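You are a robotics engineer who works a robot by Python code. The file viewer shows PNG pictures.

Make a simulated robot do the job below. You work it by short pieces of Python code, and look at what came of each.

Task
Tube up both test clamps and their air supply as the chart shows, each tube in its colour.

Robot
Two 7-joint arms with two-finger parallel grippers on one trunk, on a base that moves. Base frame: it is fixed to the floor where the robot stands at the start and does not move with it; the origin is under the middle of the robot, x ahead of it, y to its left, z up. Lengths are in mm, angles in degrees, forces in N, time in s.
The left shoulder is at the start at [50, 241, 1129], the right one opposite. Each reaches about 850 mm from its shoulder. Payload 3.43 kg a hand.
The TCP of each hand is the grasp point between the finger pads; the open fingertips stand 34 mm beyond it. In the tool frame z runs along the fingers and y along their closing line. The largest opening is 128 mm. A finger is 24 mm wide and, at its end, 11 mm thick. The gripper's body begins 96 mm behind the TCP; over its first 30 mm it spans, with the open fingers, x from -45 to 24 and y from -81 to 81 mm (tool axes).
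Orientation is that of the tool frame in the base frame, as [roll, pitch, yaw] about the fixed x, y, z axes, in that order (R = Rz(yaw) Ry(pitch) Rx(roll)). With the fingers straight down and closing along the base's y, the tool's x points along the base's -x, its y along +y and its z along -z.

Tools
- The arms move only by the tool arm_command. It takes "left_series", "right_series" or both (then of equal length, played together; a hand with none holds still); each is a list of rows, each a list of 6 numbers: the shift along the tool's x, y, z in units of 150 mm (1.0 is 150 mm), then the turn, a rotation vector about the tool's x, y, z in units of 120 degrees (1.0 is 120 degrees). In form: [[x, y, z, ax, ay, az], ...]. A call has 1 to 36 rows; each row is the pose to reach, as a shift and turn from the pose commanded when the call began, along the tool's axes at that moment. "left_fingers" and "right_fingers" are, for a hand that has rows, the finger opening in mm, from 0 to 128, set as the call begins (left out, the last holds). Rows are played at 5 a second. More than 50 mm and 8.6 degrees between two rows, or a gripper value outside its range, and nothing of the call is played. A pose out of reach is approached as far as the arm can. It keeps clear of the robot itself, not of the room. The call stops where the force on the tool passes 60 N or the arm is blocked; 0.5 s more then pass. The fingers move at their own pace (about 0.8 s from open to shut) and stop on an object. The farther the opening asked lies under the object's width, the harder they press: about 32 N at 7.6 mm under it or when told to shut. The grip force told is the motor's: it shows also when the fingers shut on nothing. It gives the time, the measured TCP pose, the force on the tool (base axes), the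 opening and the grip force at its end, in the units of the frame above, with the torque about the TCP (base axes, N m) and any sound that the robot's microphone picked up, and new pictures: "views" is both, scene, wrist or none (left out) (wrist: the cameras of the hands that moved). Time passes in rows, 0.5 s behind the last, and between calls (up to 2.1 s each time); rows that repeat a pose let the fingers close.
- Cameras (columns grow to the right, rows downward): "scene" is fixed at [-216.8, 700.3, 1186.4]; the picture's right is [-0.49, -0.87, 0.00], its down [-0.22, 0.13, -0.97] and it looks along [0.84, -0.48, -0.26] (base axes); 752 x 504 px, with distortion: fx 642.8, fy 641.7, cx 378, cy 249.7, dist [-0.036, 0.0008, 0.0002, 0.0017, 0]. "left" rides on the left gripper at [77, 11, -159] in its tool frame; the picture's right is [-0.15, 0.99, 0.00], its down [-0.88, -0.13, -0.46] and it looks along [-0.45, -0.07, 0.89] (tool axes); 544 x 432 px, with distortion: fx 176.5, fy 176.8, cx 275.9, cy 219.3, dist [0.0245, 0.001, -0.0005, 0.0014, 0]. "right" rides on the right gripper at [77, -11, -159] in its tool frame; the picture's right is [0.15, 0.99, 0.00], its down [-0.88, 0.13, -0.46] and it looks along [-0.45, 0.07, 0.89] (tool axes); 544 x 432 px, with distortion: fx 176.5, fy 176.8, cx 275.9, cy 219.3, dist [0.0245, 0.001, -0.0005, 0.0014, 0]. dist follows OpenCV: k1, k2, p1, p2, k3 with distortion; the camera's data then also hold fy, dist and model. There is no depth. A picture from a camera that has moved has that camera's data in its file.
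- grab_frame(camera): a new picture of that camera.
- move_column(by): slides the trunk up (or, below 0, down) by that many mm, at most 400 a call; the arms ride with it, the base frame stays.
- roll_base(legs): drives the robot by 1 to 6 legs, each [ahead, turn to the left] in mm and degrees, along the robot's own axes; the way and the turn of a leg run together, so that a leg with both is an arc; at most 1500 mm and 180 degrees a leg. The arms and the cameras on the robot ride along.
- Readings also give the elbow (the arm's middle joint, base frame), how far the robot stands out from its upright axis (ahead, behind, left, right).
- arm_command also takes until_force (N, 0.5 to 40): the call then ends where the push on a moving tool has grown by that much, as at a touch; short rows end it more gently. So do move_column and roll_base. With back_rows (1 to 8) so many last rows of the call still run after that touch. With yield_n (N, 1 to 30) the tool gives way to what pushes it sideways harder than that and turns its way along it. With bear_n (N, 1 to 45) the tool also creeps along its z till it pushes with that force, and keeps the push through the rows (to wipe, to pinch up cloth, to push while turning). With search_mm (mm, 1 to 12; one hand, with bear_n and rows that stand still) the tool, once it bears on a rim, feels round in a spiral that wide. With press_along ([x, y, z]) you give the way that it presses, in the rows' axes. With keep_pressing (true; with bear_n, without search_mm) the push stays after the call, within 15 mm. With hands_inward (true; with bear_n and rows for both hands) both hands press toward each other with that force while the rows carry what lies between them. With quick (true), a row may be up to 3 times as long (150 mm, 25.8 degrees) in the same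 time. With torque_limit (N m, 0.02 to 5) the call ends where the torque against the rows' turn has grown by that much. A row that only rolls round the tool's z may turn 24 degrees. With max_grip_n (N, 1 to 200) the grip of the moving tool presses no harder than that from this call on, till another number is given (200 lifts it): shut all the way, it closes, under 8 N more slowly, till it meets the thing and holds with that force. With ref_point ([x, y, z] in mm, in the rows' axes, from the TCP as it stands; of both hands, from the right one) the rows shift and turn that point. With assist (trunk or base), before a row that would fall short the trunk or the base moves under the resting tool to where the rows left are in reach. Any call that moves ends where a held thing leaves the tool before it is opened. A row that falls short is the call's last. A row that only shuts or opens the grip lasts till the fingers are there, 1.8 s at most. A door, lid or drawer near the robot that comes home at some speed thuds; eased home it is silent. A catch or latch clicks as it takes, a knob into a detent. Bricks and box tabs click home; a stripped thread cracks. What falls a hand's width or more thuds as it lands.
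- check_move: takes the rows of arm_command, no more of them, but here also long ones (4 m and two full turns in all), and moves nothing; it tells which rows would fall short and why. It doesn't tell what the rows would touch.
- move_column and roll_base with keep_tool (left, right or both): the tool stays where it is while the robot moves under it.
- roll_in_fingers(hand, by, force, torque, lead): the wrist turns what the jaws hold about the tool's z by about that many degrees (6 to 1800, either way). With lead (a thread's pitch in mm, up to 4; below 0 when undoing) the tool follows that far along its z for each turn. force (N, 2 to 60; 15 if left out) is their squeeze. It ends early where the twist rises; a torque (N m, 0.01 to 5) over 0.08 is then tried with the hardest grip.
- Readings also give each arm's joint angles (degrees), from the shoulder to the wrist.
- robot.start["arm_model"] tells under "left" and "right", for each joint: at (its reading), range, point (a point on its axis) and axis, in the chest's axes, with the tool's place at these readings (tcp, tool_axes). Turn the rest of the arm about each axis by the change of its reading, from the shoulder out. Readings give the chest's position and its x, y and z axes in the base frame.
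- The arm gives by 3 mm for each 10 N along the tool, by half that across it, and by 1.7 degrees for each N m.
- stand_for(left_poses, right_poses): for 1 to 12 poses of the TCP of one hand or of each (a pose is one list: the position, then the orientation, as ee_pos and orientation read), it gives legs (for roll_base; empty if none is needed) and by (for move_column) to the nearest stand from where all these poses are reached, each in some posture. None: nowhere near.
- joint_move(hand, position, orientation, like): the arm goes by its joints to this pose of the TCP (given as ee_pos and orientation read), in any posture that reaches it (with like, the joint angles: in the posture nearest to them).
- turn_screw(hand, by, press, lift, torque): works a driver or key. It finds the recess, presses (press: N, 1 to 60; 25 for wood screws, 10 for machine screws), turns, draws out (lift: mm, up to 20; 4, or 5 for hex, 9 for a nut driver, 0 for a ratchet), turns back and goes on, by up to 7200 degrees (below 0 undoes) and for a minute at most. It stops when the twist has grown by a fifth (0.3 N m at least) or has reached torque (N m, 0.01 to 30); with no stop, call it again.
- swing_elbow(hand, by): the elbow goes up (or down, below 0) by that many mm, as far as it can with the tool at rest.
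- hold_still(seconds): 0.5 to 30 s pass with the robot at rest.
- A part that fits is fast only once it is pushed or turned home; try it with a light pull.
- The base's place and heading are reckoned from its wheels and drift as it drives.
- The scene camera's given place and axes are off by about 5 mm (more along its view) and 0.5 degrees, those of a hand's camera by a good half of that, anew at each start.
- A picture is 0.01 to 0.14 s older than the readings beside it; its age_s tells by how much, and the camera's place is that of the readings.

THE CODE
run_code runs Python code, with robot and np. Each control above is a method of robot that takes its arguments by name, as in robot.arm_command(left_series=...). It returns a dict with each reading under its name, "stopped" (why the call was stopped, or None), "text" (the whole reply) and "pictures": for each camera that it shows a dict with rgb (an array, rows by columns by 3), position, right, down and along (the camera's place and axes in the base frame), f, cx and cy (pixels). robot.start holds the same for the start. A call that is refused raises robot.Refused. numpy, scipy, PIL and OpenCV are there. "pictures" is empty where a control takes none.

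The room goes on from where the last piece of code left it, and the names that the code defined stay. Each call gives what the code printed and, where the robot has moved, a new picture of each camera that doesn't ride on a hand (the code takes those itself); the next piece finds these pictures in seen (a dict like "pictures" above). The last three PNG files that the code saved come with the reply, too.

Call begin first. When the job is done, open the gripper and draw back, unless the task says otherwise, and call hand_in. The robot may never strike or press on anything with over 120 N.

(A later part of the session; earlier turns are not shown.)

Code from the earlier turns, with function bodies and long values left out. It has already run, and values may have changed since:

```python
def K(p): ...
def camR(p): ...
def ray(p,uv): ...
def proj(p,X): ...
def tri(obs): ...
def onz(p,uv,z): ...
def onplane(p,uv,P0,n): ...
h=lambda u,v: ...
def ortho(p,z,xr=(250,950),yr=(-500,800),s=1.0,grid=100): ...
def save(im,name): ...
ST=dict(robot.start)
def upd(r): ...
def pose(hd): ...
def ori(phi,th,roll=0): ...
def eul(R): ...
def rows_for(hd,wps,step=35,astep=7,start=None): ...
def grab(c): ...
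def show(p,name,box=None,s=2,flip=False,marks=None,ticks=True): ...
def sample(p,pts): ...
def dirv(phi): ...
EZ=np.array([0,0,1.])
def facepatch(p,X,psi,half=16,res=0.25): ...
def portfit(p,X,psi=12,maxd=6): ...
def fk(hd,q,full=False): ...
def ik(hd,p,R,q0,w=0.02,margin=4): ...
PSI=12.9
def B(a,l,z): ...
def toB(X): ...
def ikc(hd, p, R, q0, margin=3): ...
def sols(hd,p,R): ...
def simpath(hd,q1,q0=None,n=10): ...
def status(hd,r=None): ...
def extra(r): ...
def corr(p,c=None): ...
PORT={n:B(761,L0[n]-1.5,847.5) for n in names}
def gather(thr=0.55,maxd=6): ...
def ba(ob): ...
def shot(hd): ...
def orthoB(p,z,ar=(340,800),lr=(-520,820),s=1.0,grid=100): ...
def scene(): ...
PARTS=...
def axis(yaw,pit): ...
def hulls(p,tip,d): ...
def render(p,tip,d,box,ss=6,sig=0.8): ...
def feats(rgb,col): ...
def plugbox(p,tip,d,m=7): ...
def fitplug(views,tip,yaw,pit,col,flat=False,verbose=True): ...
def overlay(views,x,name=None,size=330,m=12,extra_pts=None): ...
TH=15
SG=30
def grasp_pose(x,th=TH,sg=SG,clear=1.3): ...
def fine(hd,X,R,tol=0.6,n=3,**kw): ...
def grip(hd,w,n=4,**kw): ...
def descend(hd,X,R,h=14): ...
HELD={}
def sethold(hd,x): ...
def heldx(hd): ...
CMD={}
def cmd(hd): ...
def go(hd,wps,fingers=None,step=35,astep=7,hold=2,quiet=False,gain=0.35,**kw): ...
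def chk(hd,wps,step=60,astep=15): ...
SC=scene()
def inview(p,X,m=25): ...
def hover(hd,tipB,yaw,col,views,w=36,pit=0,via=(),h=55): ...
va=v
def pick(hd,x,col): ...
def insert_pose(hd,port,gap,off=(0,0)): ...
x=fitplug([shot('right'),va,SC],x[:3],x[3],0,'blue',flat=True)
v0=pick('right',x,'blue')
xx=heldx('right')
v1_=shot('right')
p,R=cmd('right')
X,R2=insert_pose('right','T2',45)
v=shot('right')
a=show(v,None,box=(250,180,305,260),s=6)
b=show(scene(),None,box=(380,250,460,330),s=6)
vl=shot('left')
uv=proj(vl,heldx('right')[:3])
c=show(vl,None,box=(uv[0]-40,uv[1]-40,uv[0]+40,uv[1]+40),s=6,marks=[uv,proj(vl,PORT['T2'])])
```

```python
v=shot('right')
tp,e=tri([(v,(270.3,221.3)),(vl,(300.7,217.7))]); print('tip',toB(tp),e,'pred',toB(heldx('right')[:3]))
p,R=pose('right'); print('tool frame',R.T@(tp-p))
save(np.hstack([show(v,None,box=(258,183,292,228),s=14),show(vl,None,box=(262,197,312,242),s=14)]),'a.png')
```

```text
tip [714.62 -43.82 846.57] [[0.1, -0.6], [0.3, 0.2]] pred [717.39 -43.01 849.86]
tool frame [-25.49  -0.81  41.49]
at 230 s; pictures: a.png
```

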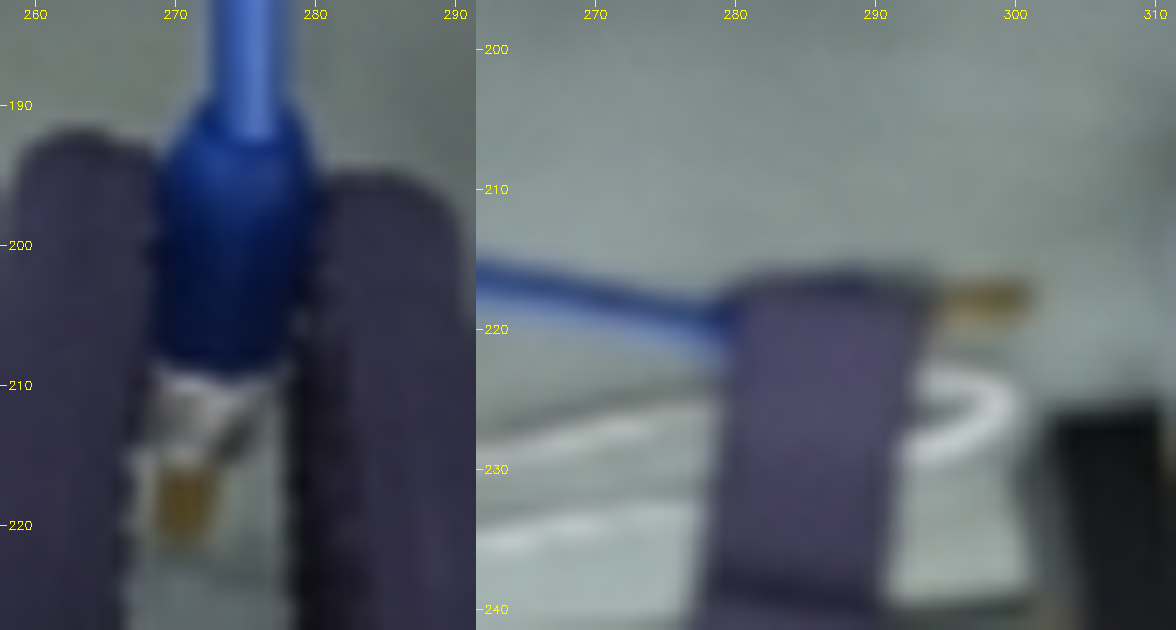

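```python
save(np.hstack([show(q,None,box=(258,183,292,230),s=14) for q in (v0,v1_,v)]),'a.png')
p,R=pose('right'); t,d=HELD['right']
print('pred',proj(v,[p+R@(t-s*d) for s in (0,13,24,45,47)]))
for pit in (0,-5,-10,-15,-20):
    D=axis(PSI,pit); print(pit,proj(v,[tp-s*D for s in (0,13,24,45)])[:,1],proj(vl,[tp-s*D for s in (13,45)]).ravel())
```

```text
pred [[270.64 224.09]
 [271.9  216.55]
 [273.04 209.68]
 [275.47 195.14]
 [275.72 193.65]]
0 [220.7  213.1  206.17 191.49] [294.38 218.57 277.91 220.12]
-5 [220.7  213.72 207.32 193.61] [294.48 219.12 278.22 222.05]
-10 [220.7  214.41 208.59 196.03] [294.64 219.67 278.71 223.97]
-15 [220.7  215.14 209.98 198.73] [294.84 220.2  279.37 225.85]
-20 [220.7  215.93 211.48 201.7 ] [295.09 220.72 280.21 227.69]
at 230 s; pictures: a.png
```

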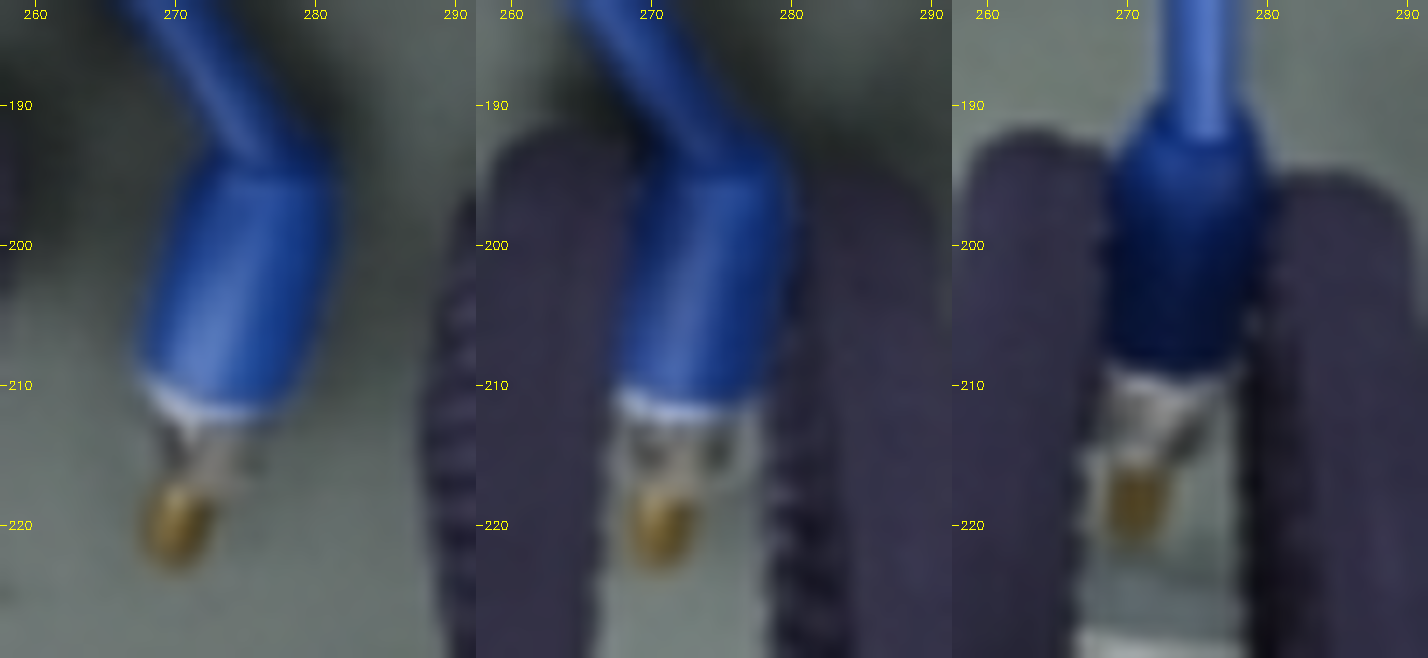

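```python
p,R=cmd('right')
pts=[p+R@np.array(q) for q in [(12,17.4,34),(-12,17.4,34),(12,6.4,34),(-12,6.4,34),(12,17.4,0),(-12,17.4,0)]]
a=show(vl,None,box=(262,197,312,247),s=14,marks=proj(vl,pts))
SC=scene(); b=show(SC,None,box=(390,255,440,305),s=14,marks=proj(SC,pts+[tp]))
save(np.hstack([a,b]),'a.png')
```

```text
at 230 s; pictures: a.png
```

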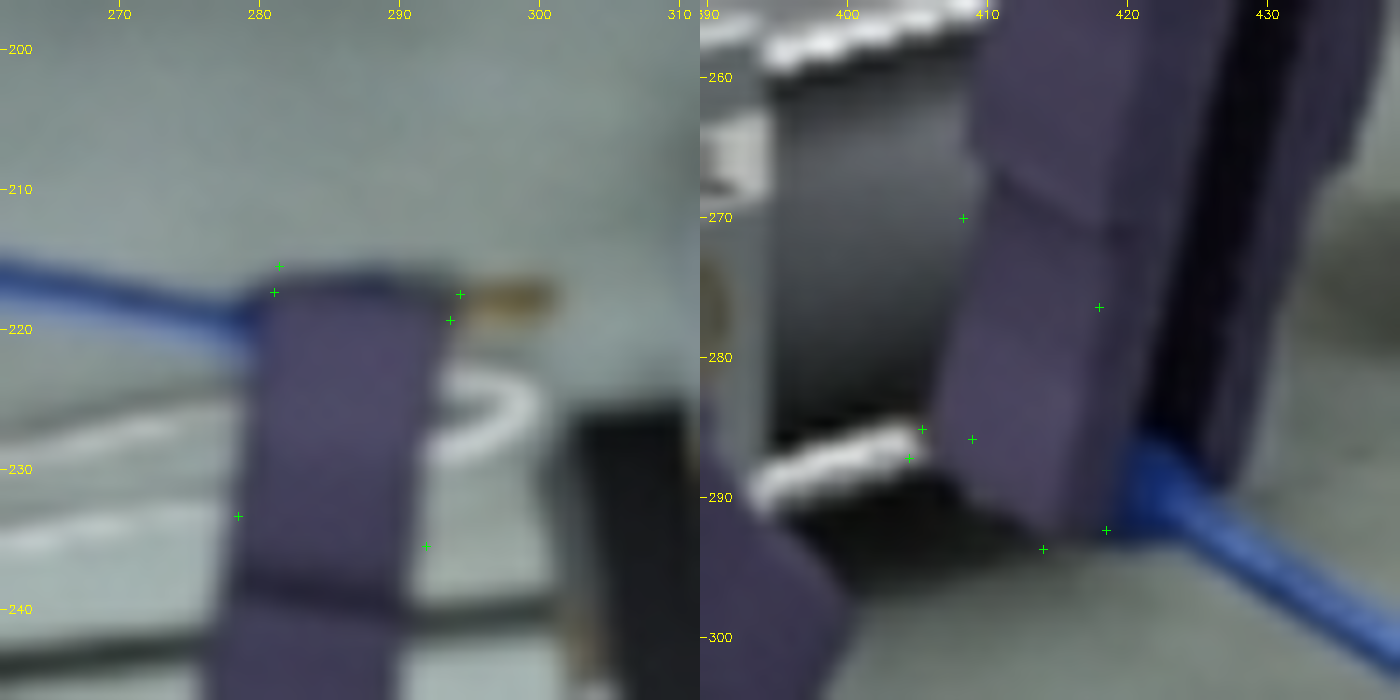

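```python
p,R=cmd('right'); t=R.T@(tp-pose('right')[0]); t[1]=-0.4; HELD['right']=(t,HELD['right'][1])
r=go('left',[(B(640,130,890),ori(-55,45))],quiet=True)
X,R2=insert_pose('right','T2',6); r=go('right',[(X,R2)],step=8,until_force=4)
def check(hd,port,others=(),s=12,hw=20,gaps=(0,6,12)):
    v=shot(hd); out=[]; tip=heldx(hd)[:3]; vs=[v]+[shot(o) if o!='scene' else scene() for o in others]
    for q in vs:
        uv=proj(q,PORT[port]-6*dirv(PSI)); uv2,sc,Y=portfit(q,PORT[port],PSI,3)
        print(q['hd'],'port seen-pred',toB(Y-PORT[port]),round(sc,2),'pred tip px',proj(q,tip))
        u,w=int(uv[0]),int(uv[1])
        out.append(show(q,None,box=(u-hw,w-hw,u+hw,w+hw),s=s,marks=proj(q,[PORT[port]-g*dirv(PSI) for g in gaps])))
    save(np.hstack(out),'a.png'); return vs
vs=check('right','T2',['left'],s=14)
```

```text
right t 233.5 B [719.11 -43.64 882.2 ] phi 12.9 th 15.4 roll 0.1 FB [-1.2 -0.7  0.4] w 12.7 g 32.1 q [97, 13, -114, 66, -87, 63, -126] el [451.0, -248.0, 1195.0] cz 1167.7 stop None
right port seen-pred [-0.    0.25  0.25] 0.35 pred tip px [269.5  219.42]
left port seen-pred [0.  2.  0.5] 0.26 pred tip px [303.22 225.6 ]
at 234 s; pictures: scene, a.png
```

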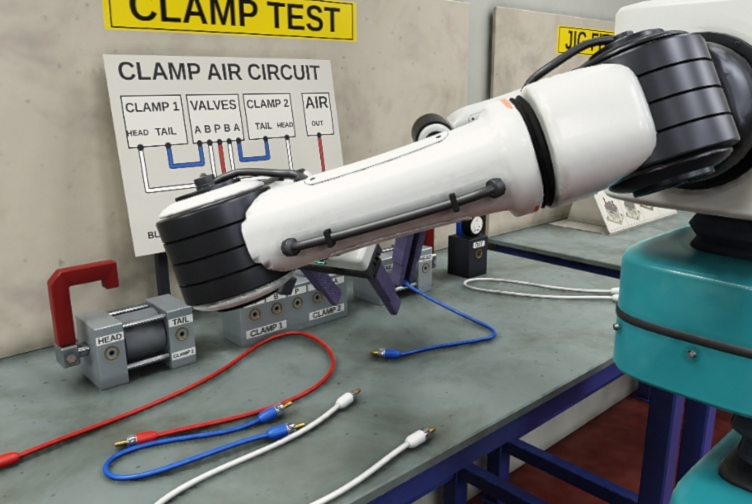

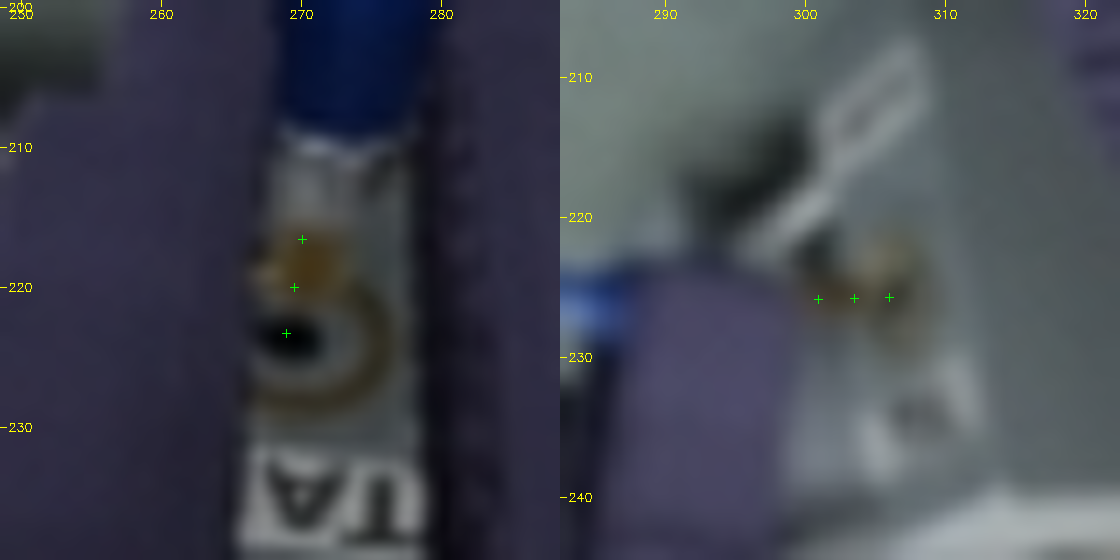

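```python
def depth(hd,port):
    d=toB(heldx(hd)[:3]-PORT[port]); print('  tip vs port (depth, left, up)',d); return d
X,R2=insert_pose('right','T2',4,(-0.6,0)); r=go('right',[(X,R2)],step=8,until_force=4,quiet=True,gain=0)
X,R2=insert_pose('right','T2',-16,(-0.6,0)); r=go('right',[(X,R2)],step=1.5,until_force=12); depth('right','T2')
print(r['text'])
vs=check('right','T2',['left'],s=14)
```

```text
right t 237.7 B [734.55 -43.38 883.4 ] phi 12.7 th 13.9 roll -0.2 FB [-0.5 -1.   2.3] w 12.7 g 32.2 q [95, 10, -112, 57, -85, 65, -132] el [457.0, -229.0, 1186.0] cz 1167.8 stop stopped in row 15 (right hand): the force on the tool changed by as much as was asked; the commanded pose now lies on the row's line, as far along as the tool got
   >> stopped in row 15 (right hand): the force on the tool changed by as much as was asked; the commanded pose now lies on the row's line, as far along as the tool got
  tip vs port (depth, left, up) [ 8.02 -0.22 -0.27]
time: 237.7
left_ee_pos: [594.8, 270.7, 890.7]
left_orientation: [-180.0, 44.9, 124.8]
left_ft_force: [-0.9, -0.5, -0.2]
left_torque: [0.01, 0.02, 0.03]
left_gripper_width: 89.7
left_grasp_force: 0.1
left_joint angles: [65.0, 45.4, -75.4, 94.9, 92.2, -46.5, -28.5]
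left_elbow: [244.1, 563.3, 1075.1]
right_ee_pos: [725.7, 121.7, 883.4]
right_orientation: [-179.8, 13.9, -167.3]
right_ft_force: [-0.3, -1.1, 2.3]
right_torque: [-0.03, -0.07, 0.01]
right_gripper_width: 12.7
right_grasp_force: 32.2
right_joint angles: [94.7, 10.1, -112.1, 57.2, -84.8, 65.3, -132.3]
right_elbow: [496.3, -121.6, 1185.6]
right joints allow a turn about the tool's z of: [310.0, -40.0]
trunk travel left (down, up): [-339.0, 62.0]
robot x, y, heading: [84.4, 64.9, 12.7]
stands out: [656.0, 280.0, 517.0, 350.0]
chest position: [85.3, 68.3, 1167.8]
chest axes: [[0.9757, 0.2193, 0.0004], [-0.2193, 0.9757, 0.0], [-0.0004, -0.0001, 1.0]]
stopped in row 15 (right hand): the force on the tool changed by as much as was asked; the commanded pose now lies on the row's line, as far along as the tool got
right port seen-pred [-0.   1.5  1.5] 0.11 pred tip px [270.12 218.92]
left port seen-pred [ 0.    2.75 -0.75] 0.09 pred tip px [309.29 225.54]
at 238 s; pictures: scene, a.png
```

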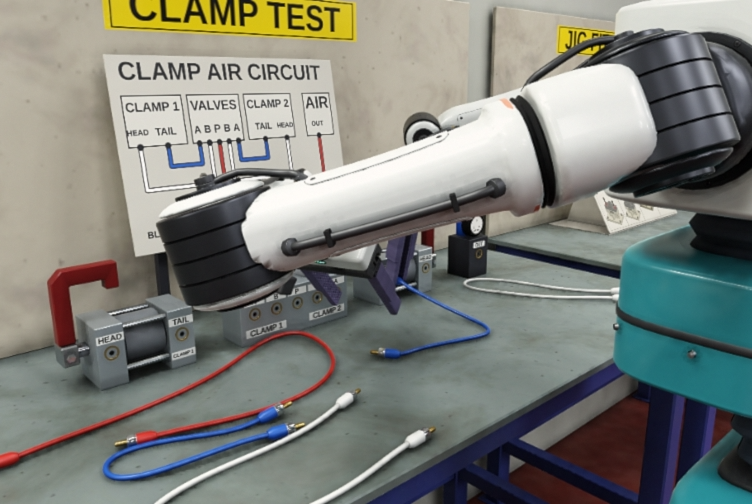

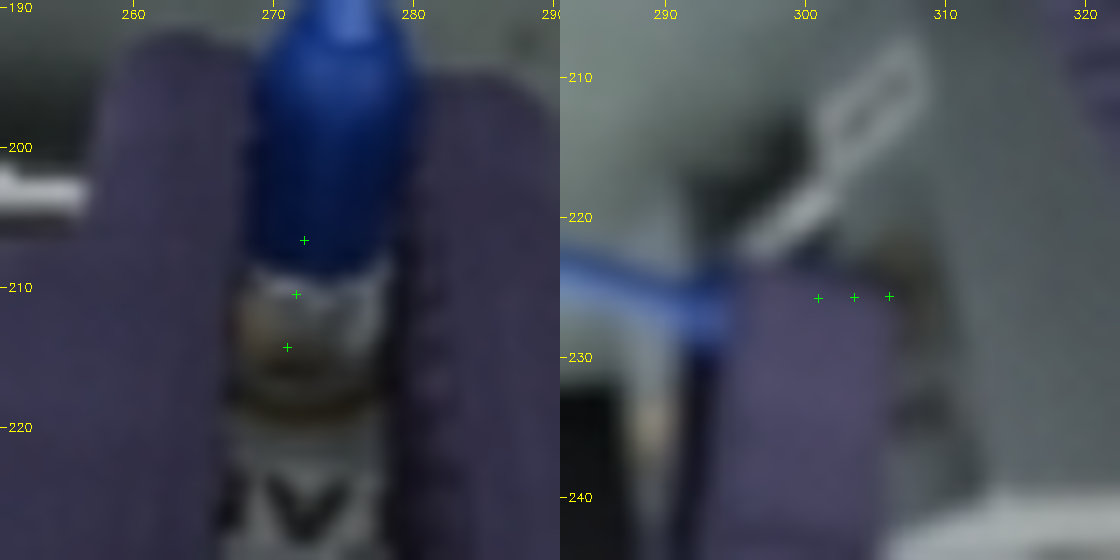

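```python
p,R=cmd('right')
r=go('right',[(p+10*dirv(PSI),R)],step=1,until_force=25); depth('right','T2')
vs=check('right','T2',['left'],s=14)
```

```text
!! off target [-5.05  1.02  1.2 ]
right t 240.3 B [739.51 -42.36 884.6 ] phi 12.7 th 12.9 roll -0.3 FB [-11.8  -1.4   3.7] w 12.7 g 32.0 q [94, 8, -111, 53, -84, 67, -135] el [455.0, -220.0, 1180.0] cz 1167.8 stop None
   >> heard: snap
  tip vs port (depth, left, up) [12.38  0.79  0.33]
right port seen-pred [0.   1.75 2.25] -0.03 pred tip px [270.75 219.7 ]
left port seen-pred [ 0.  0. -3.] -0.02 pred tip px [312.21 224.93]
at 240 s; pictures: scene, a.png
```

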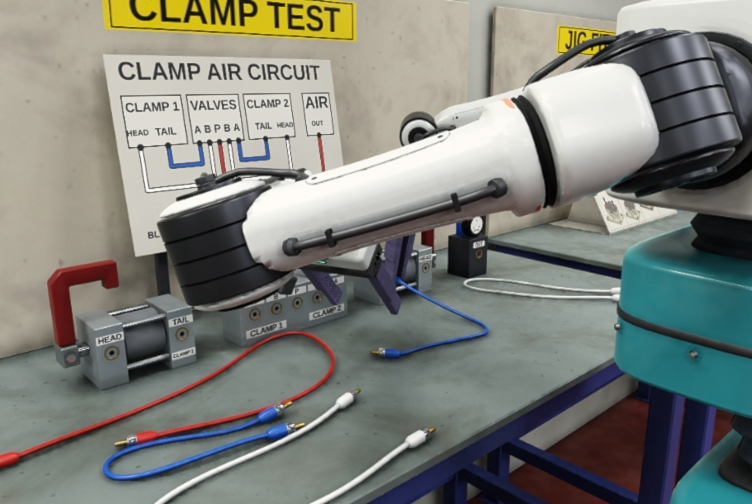

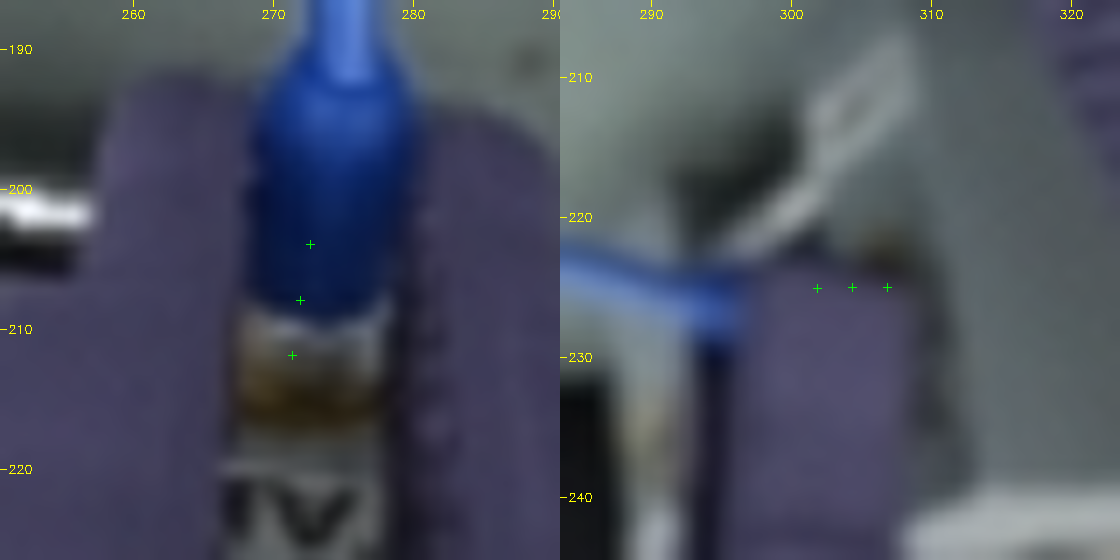

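```python
def nudge(hd,dB,step=1.0,**kw):
    p,R=cmd(hd); rows=rows_for(hd,[(p+B(*dB),R)],step,5,start=(p,R)); rows+=[rows[-1]]*3
    r=upd(robot.arm_command(**{hd+'_series':rows},**kw)); CMD[hd]=pose(hd); status(hd); extra(r); return r
r=nudge('right',(-4.5,0,0)); depth('right','T2')
r=nudge('right',(-2.5,0,0),until_force=6); depth('right','T2')
```

```text
right t 242.0 B [739.19 -42.39 884.3 ] phi 12.8 th 13.4 roll -0.2 FB [-7.  -0.9  2.9] w 12.7 g 32.3 q [94, 9, -112, 54, -84, 66, -134] el [457.0, -223.0, 1185.0] cz 1168.5 stop None
  tip vs port (depth, left, up) [12.36  0.84  0.33]
right t 243.4 B [738.97 -42.45 884.1 ] phi 12.9 th 13.7 roll -0.1 FB [-0.6  0.4 -0.8] w 12.7 g 31.8 q [94, 9, -112, 56, -84, 66, -134] el [457.0, -229.0, 1182.0] cz 1168.3 stop None
  tip vs port (depth, left, up) [12.33  0.92  0.31]
at 243 s; pictures: scene
```

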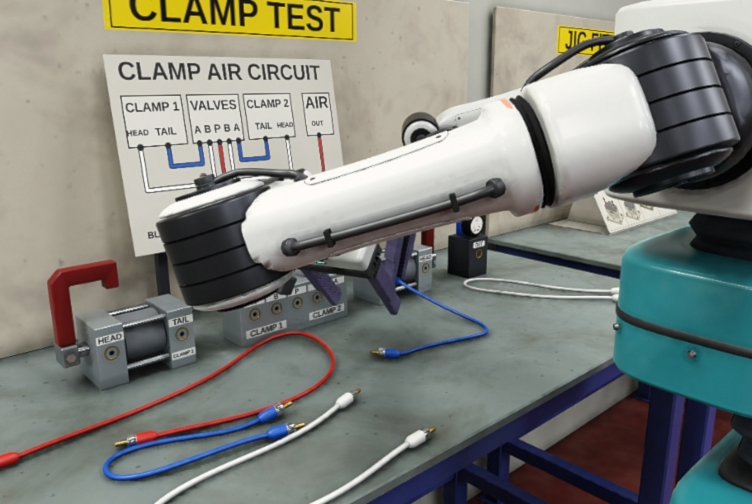

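```python
r=nudge('right',(-3,0,0),until_force=7); d=depth('right','T2')
if d[0]>11:
    r=nudge('right',(2.5,0,0)); grip('right',30)
    p,R=cmd('right'); r=go('right',[(p+B(-8,0,30),R),(p+B(-40,0,60),R)],step=12)
    v=shot('right'); vl=shot('left'); SC=scene()
    xs=np.r_[PORT['T2']+12.5*dirv(PSI),PSI,0]
    overlay([v,vl,SC],xs,'a.png',size=330)
```

```text
right t 245.0 B [737.89 -44.05 883.9 ] phi 12.8 th 14.5 roll -0.1 FB [ 6.8 -0.8  0.3] w 12.7 g 32.1 q [95, 10, -112, 57, -85, 65, -132] el [458.0, -228.0, 1186.0] cz 1168.3 stop None
  tip vs port (depth, left, up) [11.71 -0.74  0.59]
right t 246.3 B [738.11 -43.99 884.2 ] phi 12.8 th 14.0 roll -0.2 FB [ 1.7 -1.2  2.7] w 12.7 g 31.8 q [94, 10, -112, 56, -85, 65, -133] el [453.0, -227.0, 1184.0] cz 1168.4 stop None
right t 247.7 B [737.45 -42.41 883.6 ] phi 12.8 th 14.0 roll -0.2 FB [ 0.8  0.6 -0.1] w 29.5 g 0.1 q [94, 10, -112, 56, -85, 65, -133] el [453.0, -227.0, 1184.0] cz 1168.3 stop None
right t 249.7 B [698.14 -44.69 943.9 ] phi 12.7 th 14.1 roll -0.2 FB [-0.5 -0.2 -0.5] w 29.5 g 0.0 q [103, 16, -110, 72, -85, 70, -124] el [447.0, -264.0, 1228.0] cz 1168.3 stop None
at 250 s; pictures: scene, a.png
```

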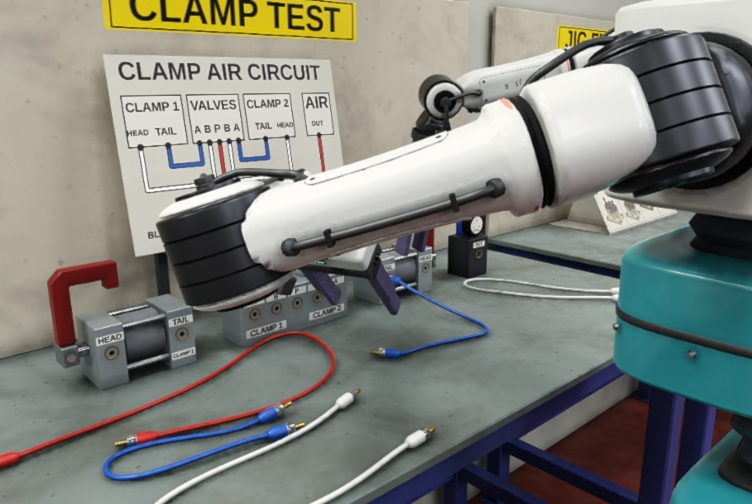

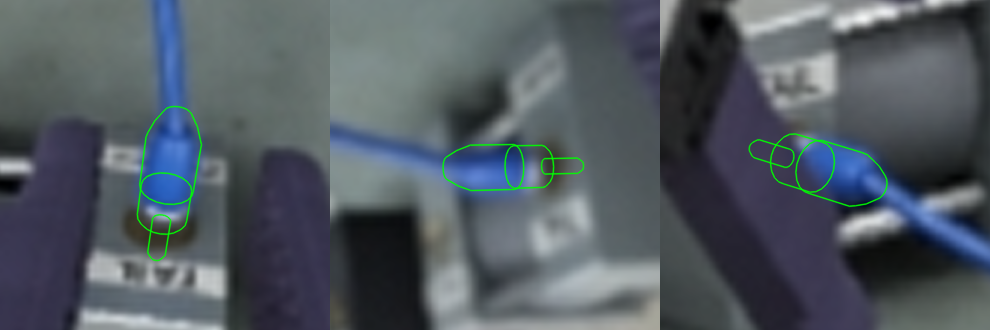

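```python
r=go('right',[(B(620,-170,960),ori(20,20))],fingers=90,quiet=True)
r=go('left',[(B(600,170,930),ori(0,20))],fingers=40)
va=shot('left'); SC=scene()
save(orthoB(va,807,(520,700),(20,220),3,20),'b.png')
x=hover('left',(612,138,807),48,'blue',[va,SC])
```

```text
left t 253.9 B [599.16 172.18 931.  ] phi -0.1 th 19.8 roll 0.1 FB [-0.   0.7  0.2] w 45.5 g 0.1 q [80, 38, -80, 109, 67, -85, 57] el [402.0, 463.0, 1125.0] cz 1168.0 stop None
blue tipB [608.18 136.52 806.98] yaw 49.7 pitch -1.2 z of body 807.6
left t 256.0 B [578.89 114.14 891.2 ] phi 49.7 th 13.8 roll -0.1 FB [ 0.6 -0.2  0.5] w 35.6 g 0.1 q [75, 18, -80, 96, 63, -101, 110] el [438.0, 367.0, 1093.0] cz 1167.8 stop None
blue tipB [607.79 137.14 807.32] yaw 49.4 pitch -1.8 z of body 808.3
at 256 s; pictures: scene, b.png, a.png
```

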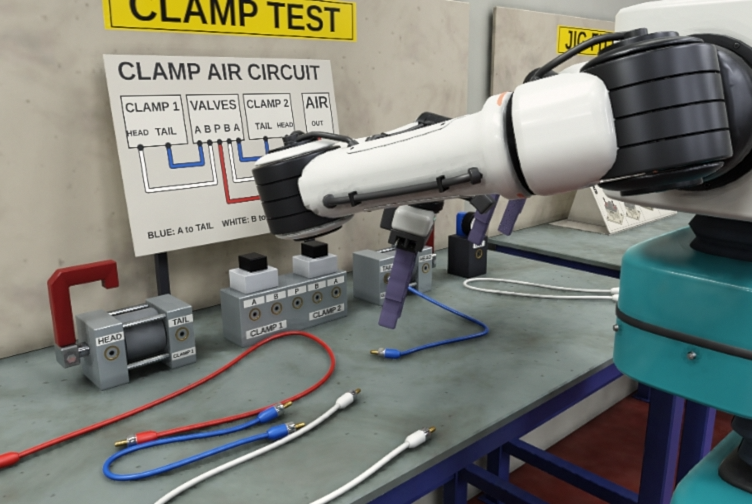

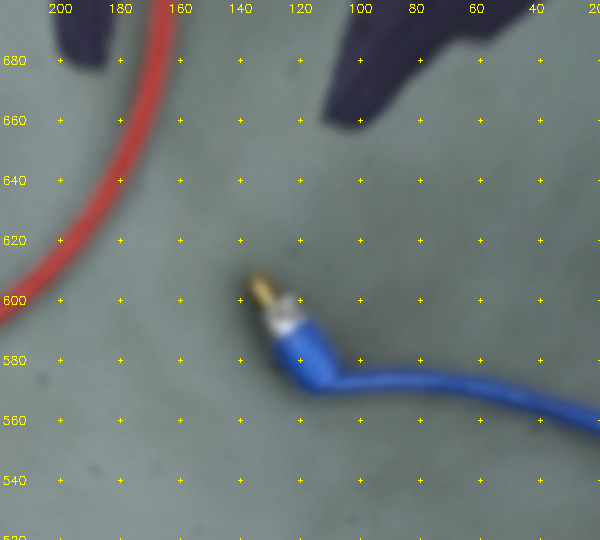

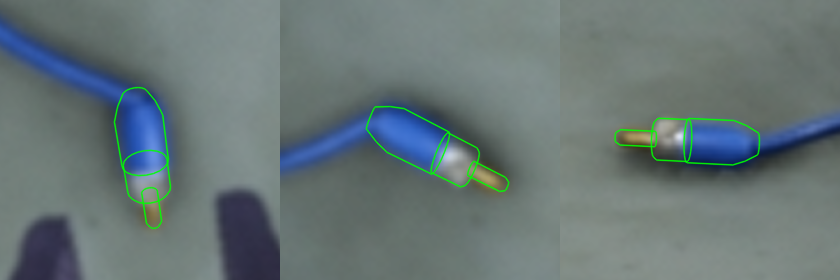

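```python
PARTS['body']=[(24,7.2),(38,7.2),(42,5.8),(45.5,3.6)]; PARTS['tube']=[(45,3),(47,3)]
_gp=grasp_pose
def grasp_pose(x,th=TH,sg=SG,clear=0.8): return _gp(x,th,sg,clear)
x=fitplug([shot('left'),va,SC],x[:3],x[3],0,'blue',flat=True)
v0=pick('left',x,'blue'); v1_=shot('left')
p,R=cmd('left'); X,R2=insert_pose('left','A2',40)
r=go('left',[(p+45*EZ,R),(X,R2)],step=15,astep=5)
wp=[(B(650,-60,920),ori(62,40))]; r=chk('right',wp)
if 'every row is in reach' in r['text']: go('right',wp)
def sideview(hd,other,s=12):
    v=shot(hd); vo=shot(other); xh=heldx(hd); d=axis(xh[3],xh[4]); out=[]
    for q in (v,vo):
        uv=proj(q,xh[:3]-20*d); u,w=int(uv[0]),int(uv[1]); mk=proj(q,[xh[:3],xh[:3]-45*d]); print(q['hd'],'pred tip, back',mk.ravel())
        out.append(show(q,None,box=(u-23,w-23,u+23,w+23),s=s,marks=mk))
    save(np.hstack(out),'a.png'); return v,vo
v,vo=sideview('left','right')
save(np.hstack([show(q,None,box=(262,183,296,230),s=10) for q in (v0,v1_,v)]),'b.png')
```

```text
blue tipB [607.72 136.45 807.26] yaw 48.4 pitch 0.0 z of body 807.2
left t 258.6 B [576.18 115.28 836.7 ] phi 48.4 th 14.9 roll -0.1 FB [-0.4  0.4  0.8] w 35.6 g 0.0 q [70, 18, -84, 94, 57, -96, 110] el [434.0, 364.0, 1066.0] cz 1167.8 stop None
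left t 260.0 B [576.18 115.28 836.6 ] phi 48.4 th 14.9 roll -0.1 FB [ 0.7 -0.8 -0.4] w 13.2 g 31.9 q [70, 18, -84, 94, 57, -96, 110] el [434.0, 364.0, 1066.0] cz 1167.8 stop None
in hand: tip [-29.03  -0.36  38.01] d [-0.97 -0.    0.26]
left t 262.9 B [683.07  74.48 878.6 ] phi 12.8 th 14.8 roll 0.2 FB [ 1.1 -0.5 -0.5] w 13.2 g 31.8 q [78, 10, -83, 70, 64, -83, 60] el [453.0, 322.0, 1108.0] cz 1168.7 stop None
every row is in reach
right t 264.8 B [648.73 -57.99 921.9 ] phi 62.0 th 40.1 roll 0.1 FB [-0.1  0.  -1. ] w 90.4 g 0.1 q [99, 45, -114, 104, -97, 32, -166] el [377.0, -402.0, 1198.0] cz 1167.1 stop None
left pred tip, back [280.79 223.16 275.84 194.18]
right pred tip, back [285.68 214.75 307.05 210.54]
at 265 s; pictures: scene, a.png, b.png
```

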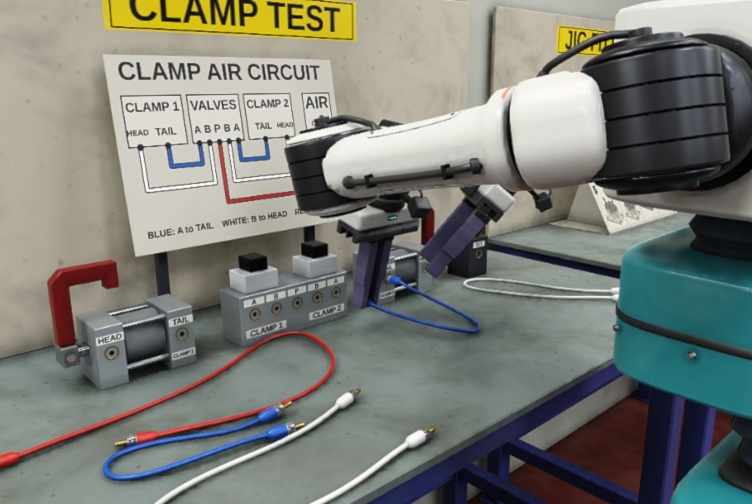

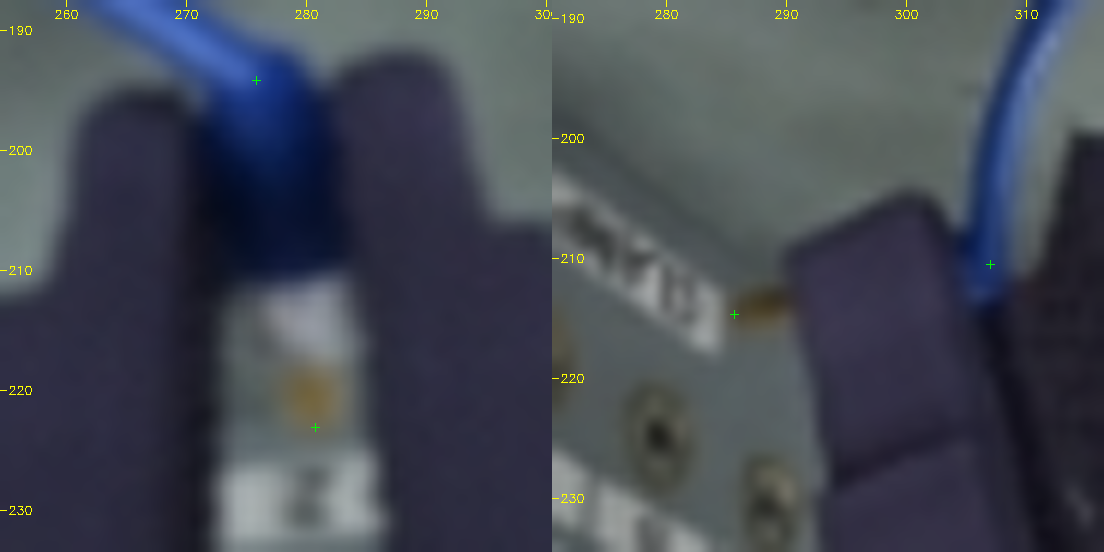

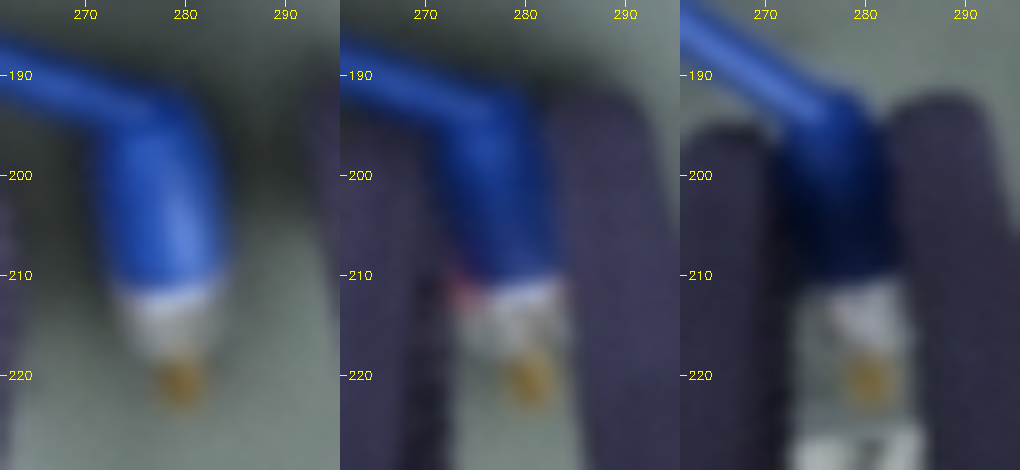

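```python
X,R2=insert_pose('left','A2',6); r=go('left',[(X,R2)],step=8,until_force=4)
vs=check('left','A2',['right'],s=14)
```

```text
left t 266.7 B [717.65  76.31 878.3 ] phi 12.9 th 15.0 roll 0.2 FB [0.4 0.9 0.3] w 13.2 g 31.8 q [79, 6, -82, 58, 65, -81, 52] el [452.0, 296.0, 1110.0] cz 1167.1 stop None
left port seen-pred [ 0.   -1.25  0.5 ] 0.35 pred tip px [282.63 222.19]
right port seen-pred [-0.    0.5  -0.75] 0.47 pred tip px [271.79 218.23]
at 267 s; pictures: scene, a.png
```

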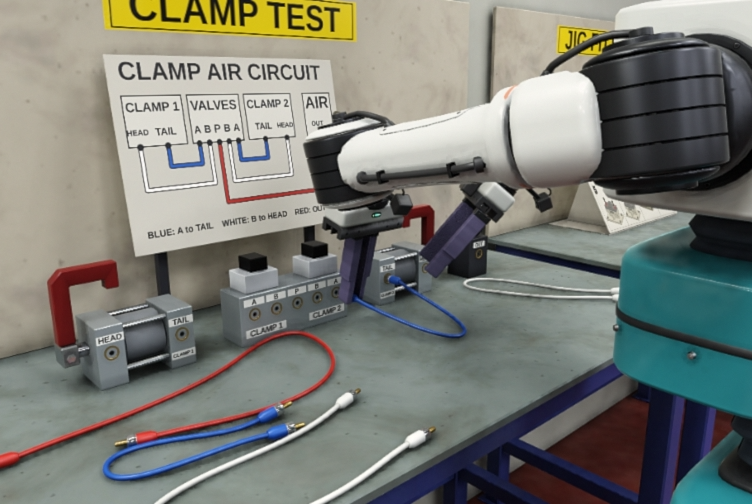

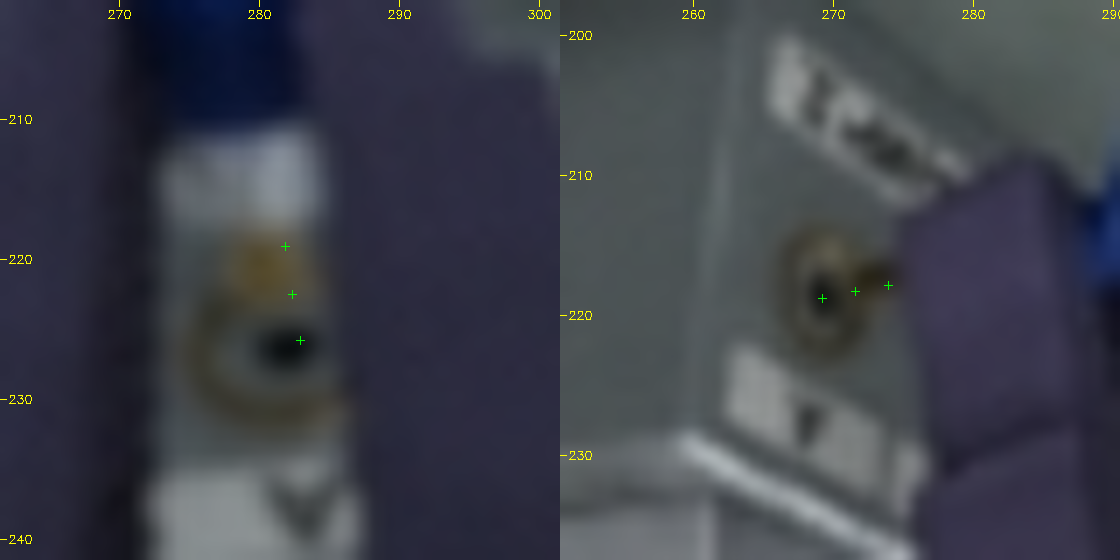

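```python
def push(hd,port,off=(0,0)):
    p,R=cmd(hd); a=dirv(PSI); p=p+off[0]*dirv(PSI+90)+off[1]*EZ
    d0=toB(p+R@HELD[hd][0]-PORT[port])[0]
    r=go(hd,[(p+(-4-d0)*a,R),(p+(5-d0)*a,R)],step=1.5,until_force=6,gain=0); d=depth(hd,port)
    if r['stopped'] and d[0]<3.5: print('NOT ENTERED'); return False
    base=cmd(hd)[0]; d1=toB(base+cmd(hd)[1]@HELD[hd][0]-PORT[port])[0]
    r=nudge(hd,(20.5-d1,0,0),step=1.2,until_force=26); d=depth(hd,port)
    return 'snap' in r['text']
def unload(hd):
    for i in range(3):
        f=toB(ST[hd+'_ft_force'])[0]
        if abs(f)<2: break
        nudge(hd,(f*0.42,0,0),step=1.5)
def tug_release(hd,port,w=28):
    unload(hd); d0=depth(hd,port)
    r=nudge(hd,(-3.2,0,0),until_force=8); d=depth(hd,port); f=toB(ST[hd+'_ft_force'])[0]
    if f<3 and not r['stopped']:
        r=nudge(hd,(-2,0,0),until_force=6); d=depth(hd,port); f=toB(ST[hd+'_ft_force'])[0]
    print('pull force',f,'moved',d[0]-d0[0])
    if d0[0]-d[0]>2.5: print('NOT HOLDING'); return False
    unload(hd); grip(hd,w)
    p,R=cmd(hd); go(hd,[(p+B(-8,0,30),R),(p+B(-40,0,65),R)],step=12); return True
ok=push('left','A2',(0.7,1.0)); print(ok)
```

```text
left t 269.1 B [726.44  77.07 878.8 ] phi 12.9 th 14.7 roll 0.3 FB [-1.5 -0.4 -0.6] w 13.2 g 32.2 q [79, 4, -81, 53, 65, -80, 50] el [457.0, 291.0, 1112.0] cz 1167.1 stop None
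  tip vs port (depth, left, up) [ 2.49  1.15 -0.08]
left t 272.5 B [737.98  75.96 880.7 ] phi 12.8 th 13.9 roll 0.2 FB [-13.   -0.1  -1.4] w 13.2 g 32.3 q [80, 1, -80, 46, 66, -80, 46] el [455.0, 275.0, 1113.0] cz 1166.6 stop None
   >> heard: snap
  tip vs port (depth, left, up) [13.62 -0.02  1.29]
True
at 273 s; pictures: scene
```

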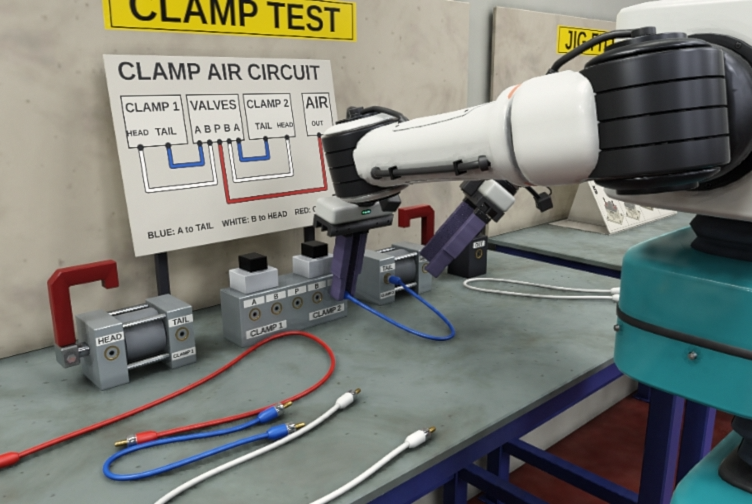

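```python
ok=tug_release('left','A2')
r=go('left',[(B(600,330,1010),ori(13,15))],quiet=True)
r=go('right',[(B(620,-150,960),ori(0,20)),(B(600,-300,960),ori(-50,15))],fingers=60)
va=shot('right'); SC=scene(); save(np.vstack([orthoB(SC,803),orthoB(va,803)]),'a.png')
```

```text
left t 274.0 B [737.69  76.03 880.4 ] phi 12.8 th 14.6 roll 0.1 FB [-2.1 -0.7 -2. ] w 13.2 g 32.0 q [80, 2, -81, 48, 66, -80, 47] el [453.0, 276.0, 1111.0] cz 1166.7 stop None
left t 274.9 B [737.69  76.03 880.4 ] phi 12.8 th 14.6 roll 0.1 FB [-1.8 -0.8 -1. ] w 13.2 g 31.9 q [80, 2, -81, 48, 66, -80, 47] el [453.0, 276.0, 1111.0] cz 1166.7 stop None
  tip vs port (depth, left, up) [13.69 -0.02  1.45]
left t 276.5 B [738.07  76.76 877.6 ] phi 12.8 th 15.4 roll -0.0 FB [ 5.4 -1.  -2.7] w 13.2 g 32.0 q [79, 3, -81, 50, 65, -79, 48] el [456.0, 284.0, 1115.0] cz 1165.7 stop None
  tip vs port (depth, left, up) [14.47  0.65 -0.82]
pull force 5.40583659125391 moved 0.7811714631710469
left t 277.6 B [738.19  76.84 877.8 ] phi 12.7 th 15.1 roll -0.1 FB [ 1.8 -1.9 -2.5] w 13.2 g 32.3 q [79, 2, -81, 50, 65, -80, 47] el [455.0, 278.0, 1114.0] cz 1165.7 stop None
left t 279.0 B [736.79  77.47 880.7 ] phi 12.7 th 15.1 roll -0.1 FB [ 0.5  0.3 -0.7] w 27.9 g 0.0 q [79, 3, -80, 50, 65, -80, 48] el [458.0, 283.0, 1113.0] cz 1167.1 stop None
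left t 280.9 B [696.63  76.82 945.3 ] phi 12.7 th 15.1 roll -0.1 FB [-1.1  1.2  0.5] w 27.9 g 0.0 q [84, 9, -79, 68, 68, -89, 57] el [457.0, 316.0, 1139.0] cz 1168.5 stop None
right t 287.2 B [ 600.66 -300.99  959.6 ] phi -50.2 th 14.5 roll 0.0 FB [-0.1 -0.2  1. ] w 60.1 g 0.0 q [112, 52, -117, 98, -92, 84, -74] el [343.0, -428.0, 1235.0] cz 1165.9 stop None
at 287 s; pictures: scene, a.png
```

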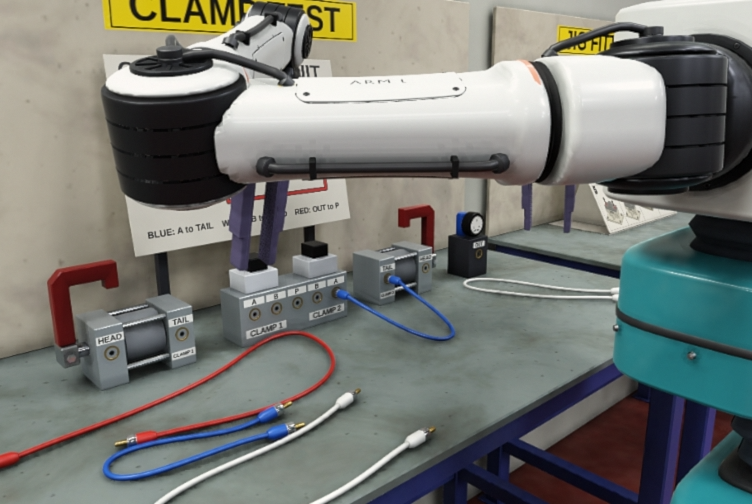

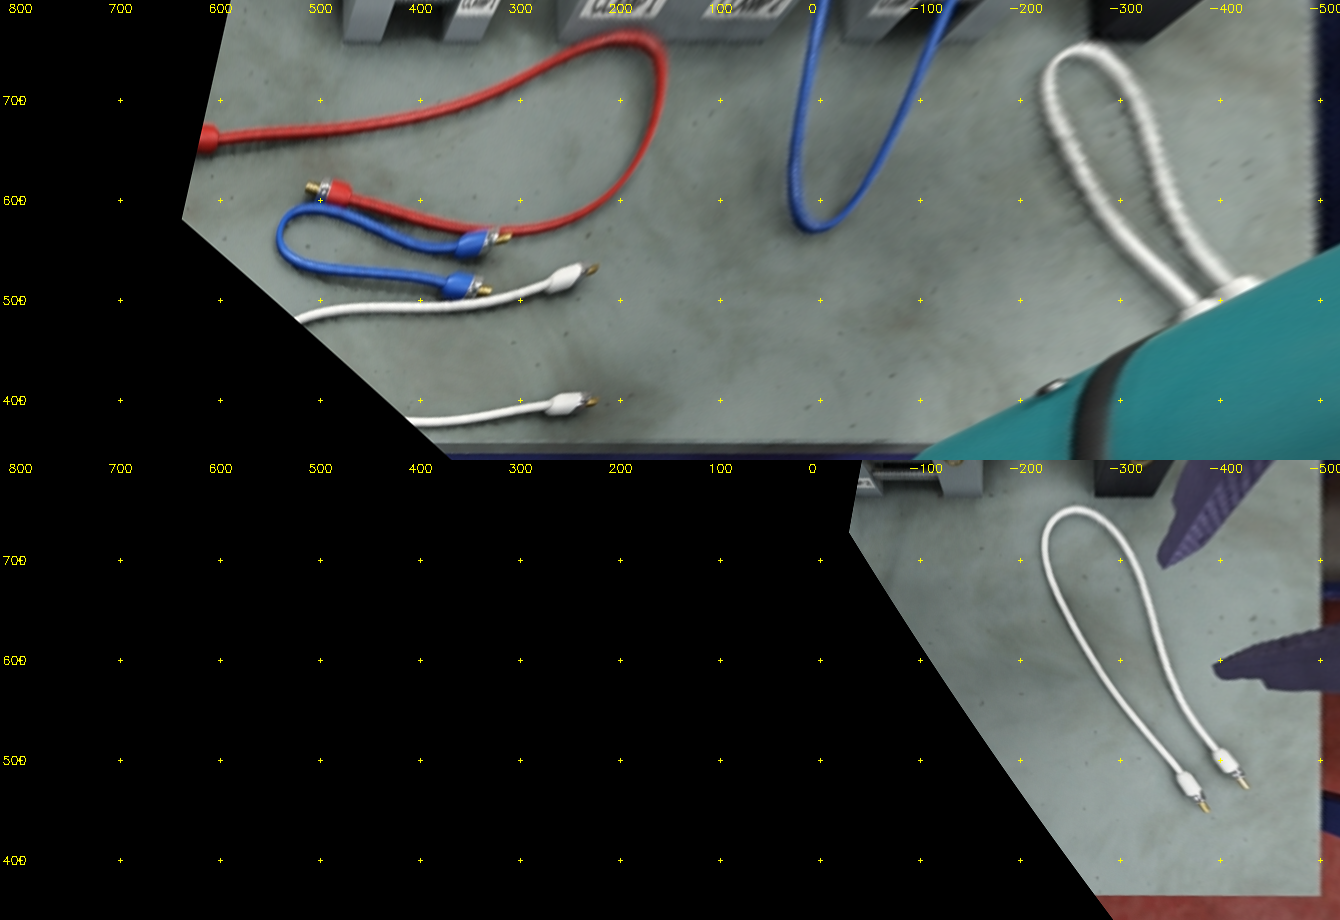

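```python
R=ori(13,10)
r=go('right',[(B(660,-230,930),ori(0,10)),(B(700,-225,880),R)],fingers=30)
v=shot('right'); save(np.hstack([orthoB(p,803,(640,780),(-330,-170),3,20) for p in (v,va)]),'a.png')
```

```text
right t 289.8 B [ 700.01 -225.57  876.4 ] phi 13.0 th 9.6 roll -0.2 FB [ 0.4  0.2 -0.2] w 30.1 g 0.1 q [96, 37, -111, 72, -86, 67, -145] el [404.0, -369.0, 1183.0] cz 1166.3 stop None
at 290 s; pictures: scene, a.png
```

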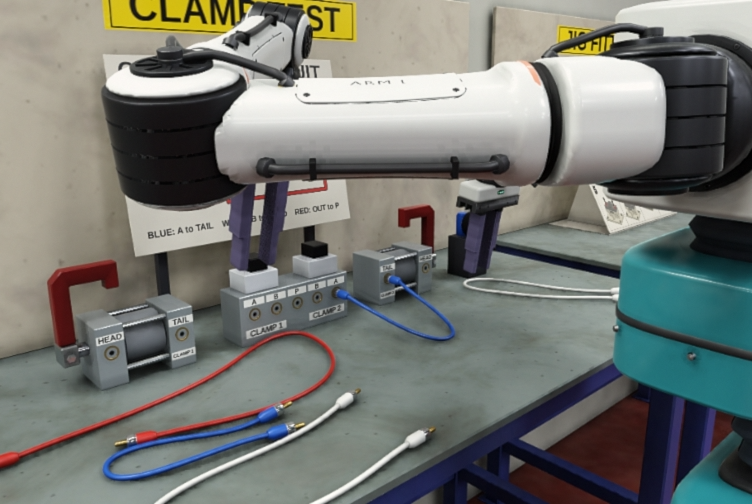

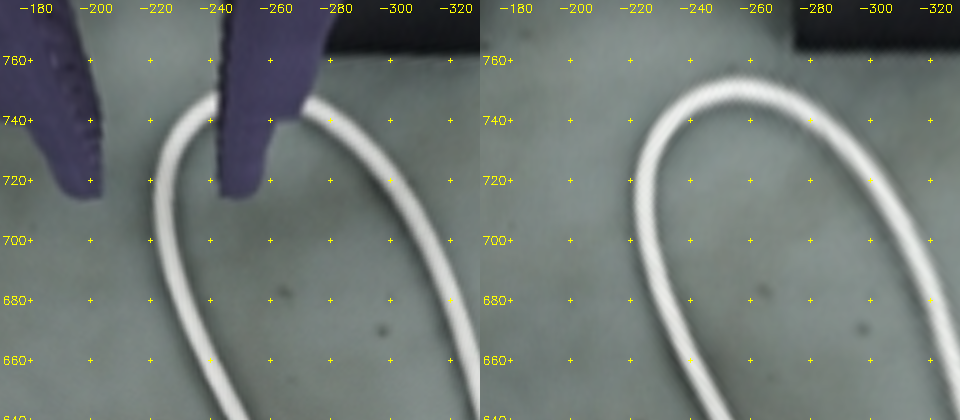

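```python
R=ori(13,8)
r=go('right',[(B(712,-225,848),R)],quiet=True,step=15)
r=go('right',[(B(712,-225,833),R)],step=2.5,until_force=2.5)
grip('right',0,n=7,max_grip_n=14)
wp=[(B(708,-222,850),R),(B(650,-150,855),ori(30,5)),(B(565,-105,855),ori(50,5)),(B(490,-75,855),ori(70,5))]
r=chk('right',wp)
if 4<ST['right_gripper_width']<8 and 'every row' in r['text']: r=go('right',wp,step=13)
save(orthoB(scene(),803),'a.png')
```

```text
right t 293.0 B [ 712.12 -225.98  835.4 ] phi 13.1 th 7.8 roll -0.2 FB [-0.4 -0.5  0.5] w 30.2 g 0.1 q [90, 32, -111, 63, -84, 65, -150] el [421.0, -347.0, 1160.0] cz 1166.3 stop stopped in row 8 (right hand): the force on the tool changed by as much as was asked; the commanded pose now lies on the row's line, as far along as the tool got
   >> stopped in row 8 (right hand): the force on the tool changed by as much as was asked; the commanded pose now lies on the row's line, as far along as the tool got
right t 296.2 B [ 711.96 -226.26  835.4 ] phi 13.1 th 7.8 roll -0.3 FB [-0.2 -0.5  0.1] w 5.4 g 13.7 q [90, 32, -111, 63, -84, 65, -150] el [421.0, -347.0, 1160.0] cz 1166.3 stop None
every row is in reach
right t 301.7 B [490.82 -73.33 853.7 ] phi 69.7 th 5.0 roll -0.0 FB [-0.1 -0.1 -0.1] w 5.4 g 13.5 q [97, 37, -114, 116, -96, 66, -157] el [403.0, -367.0, 1194.0] cz 1167.8 stop None
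at 302 s; pictures: scene, a.png
```

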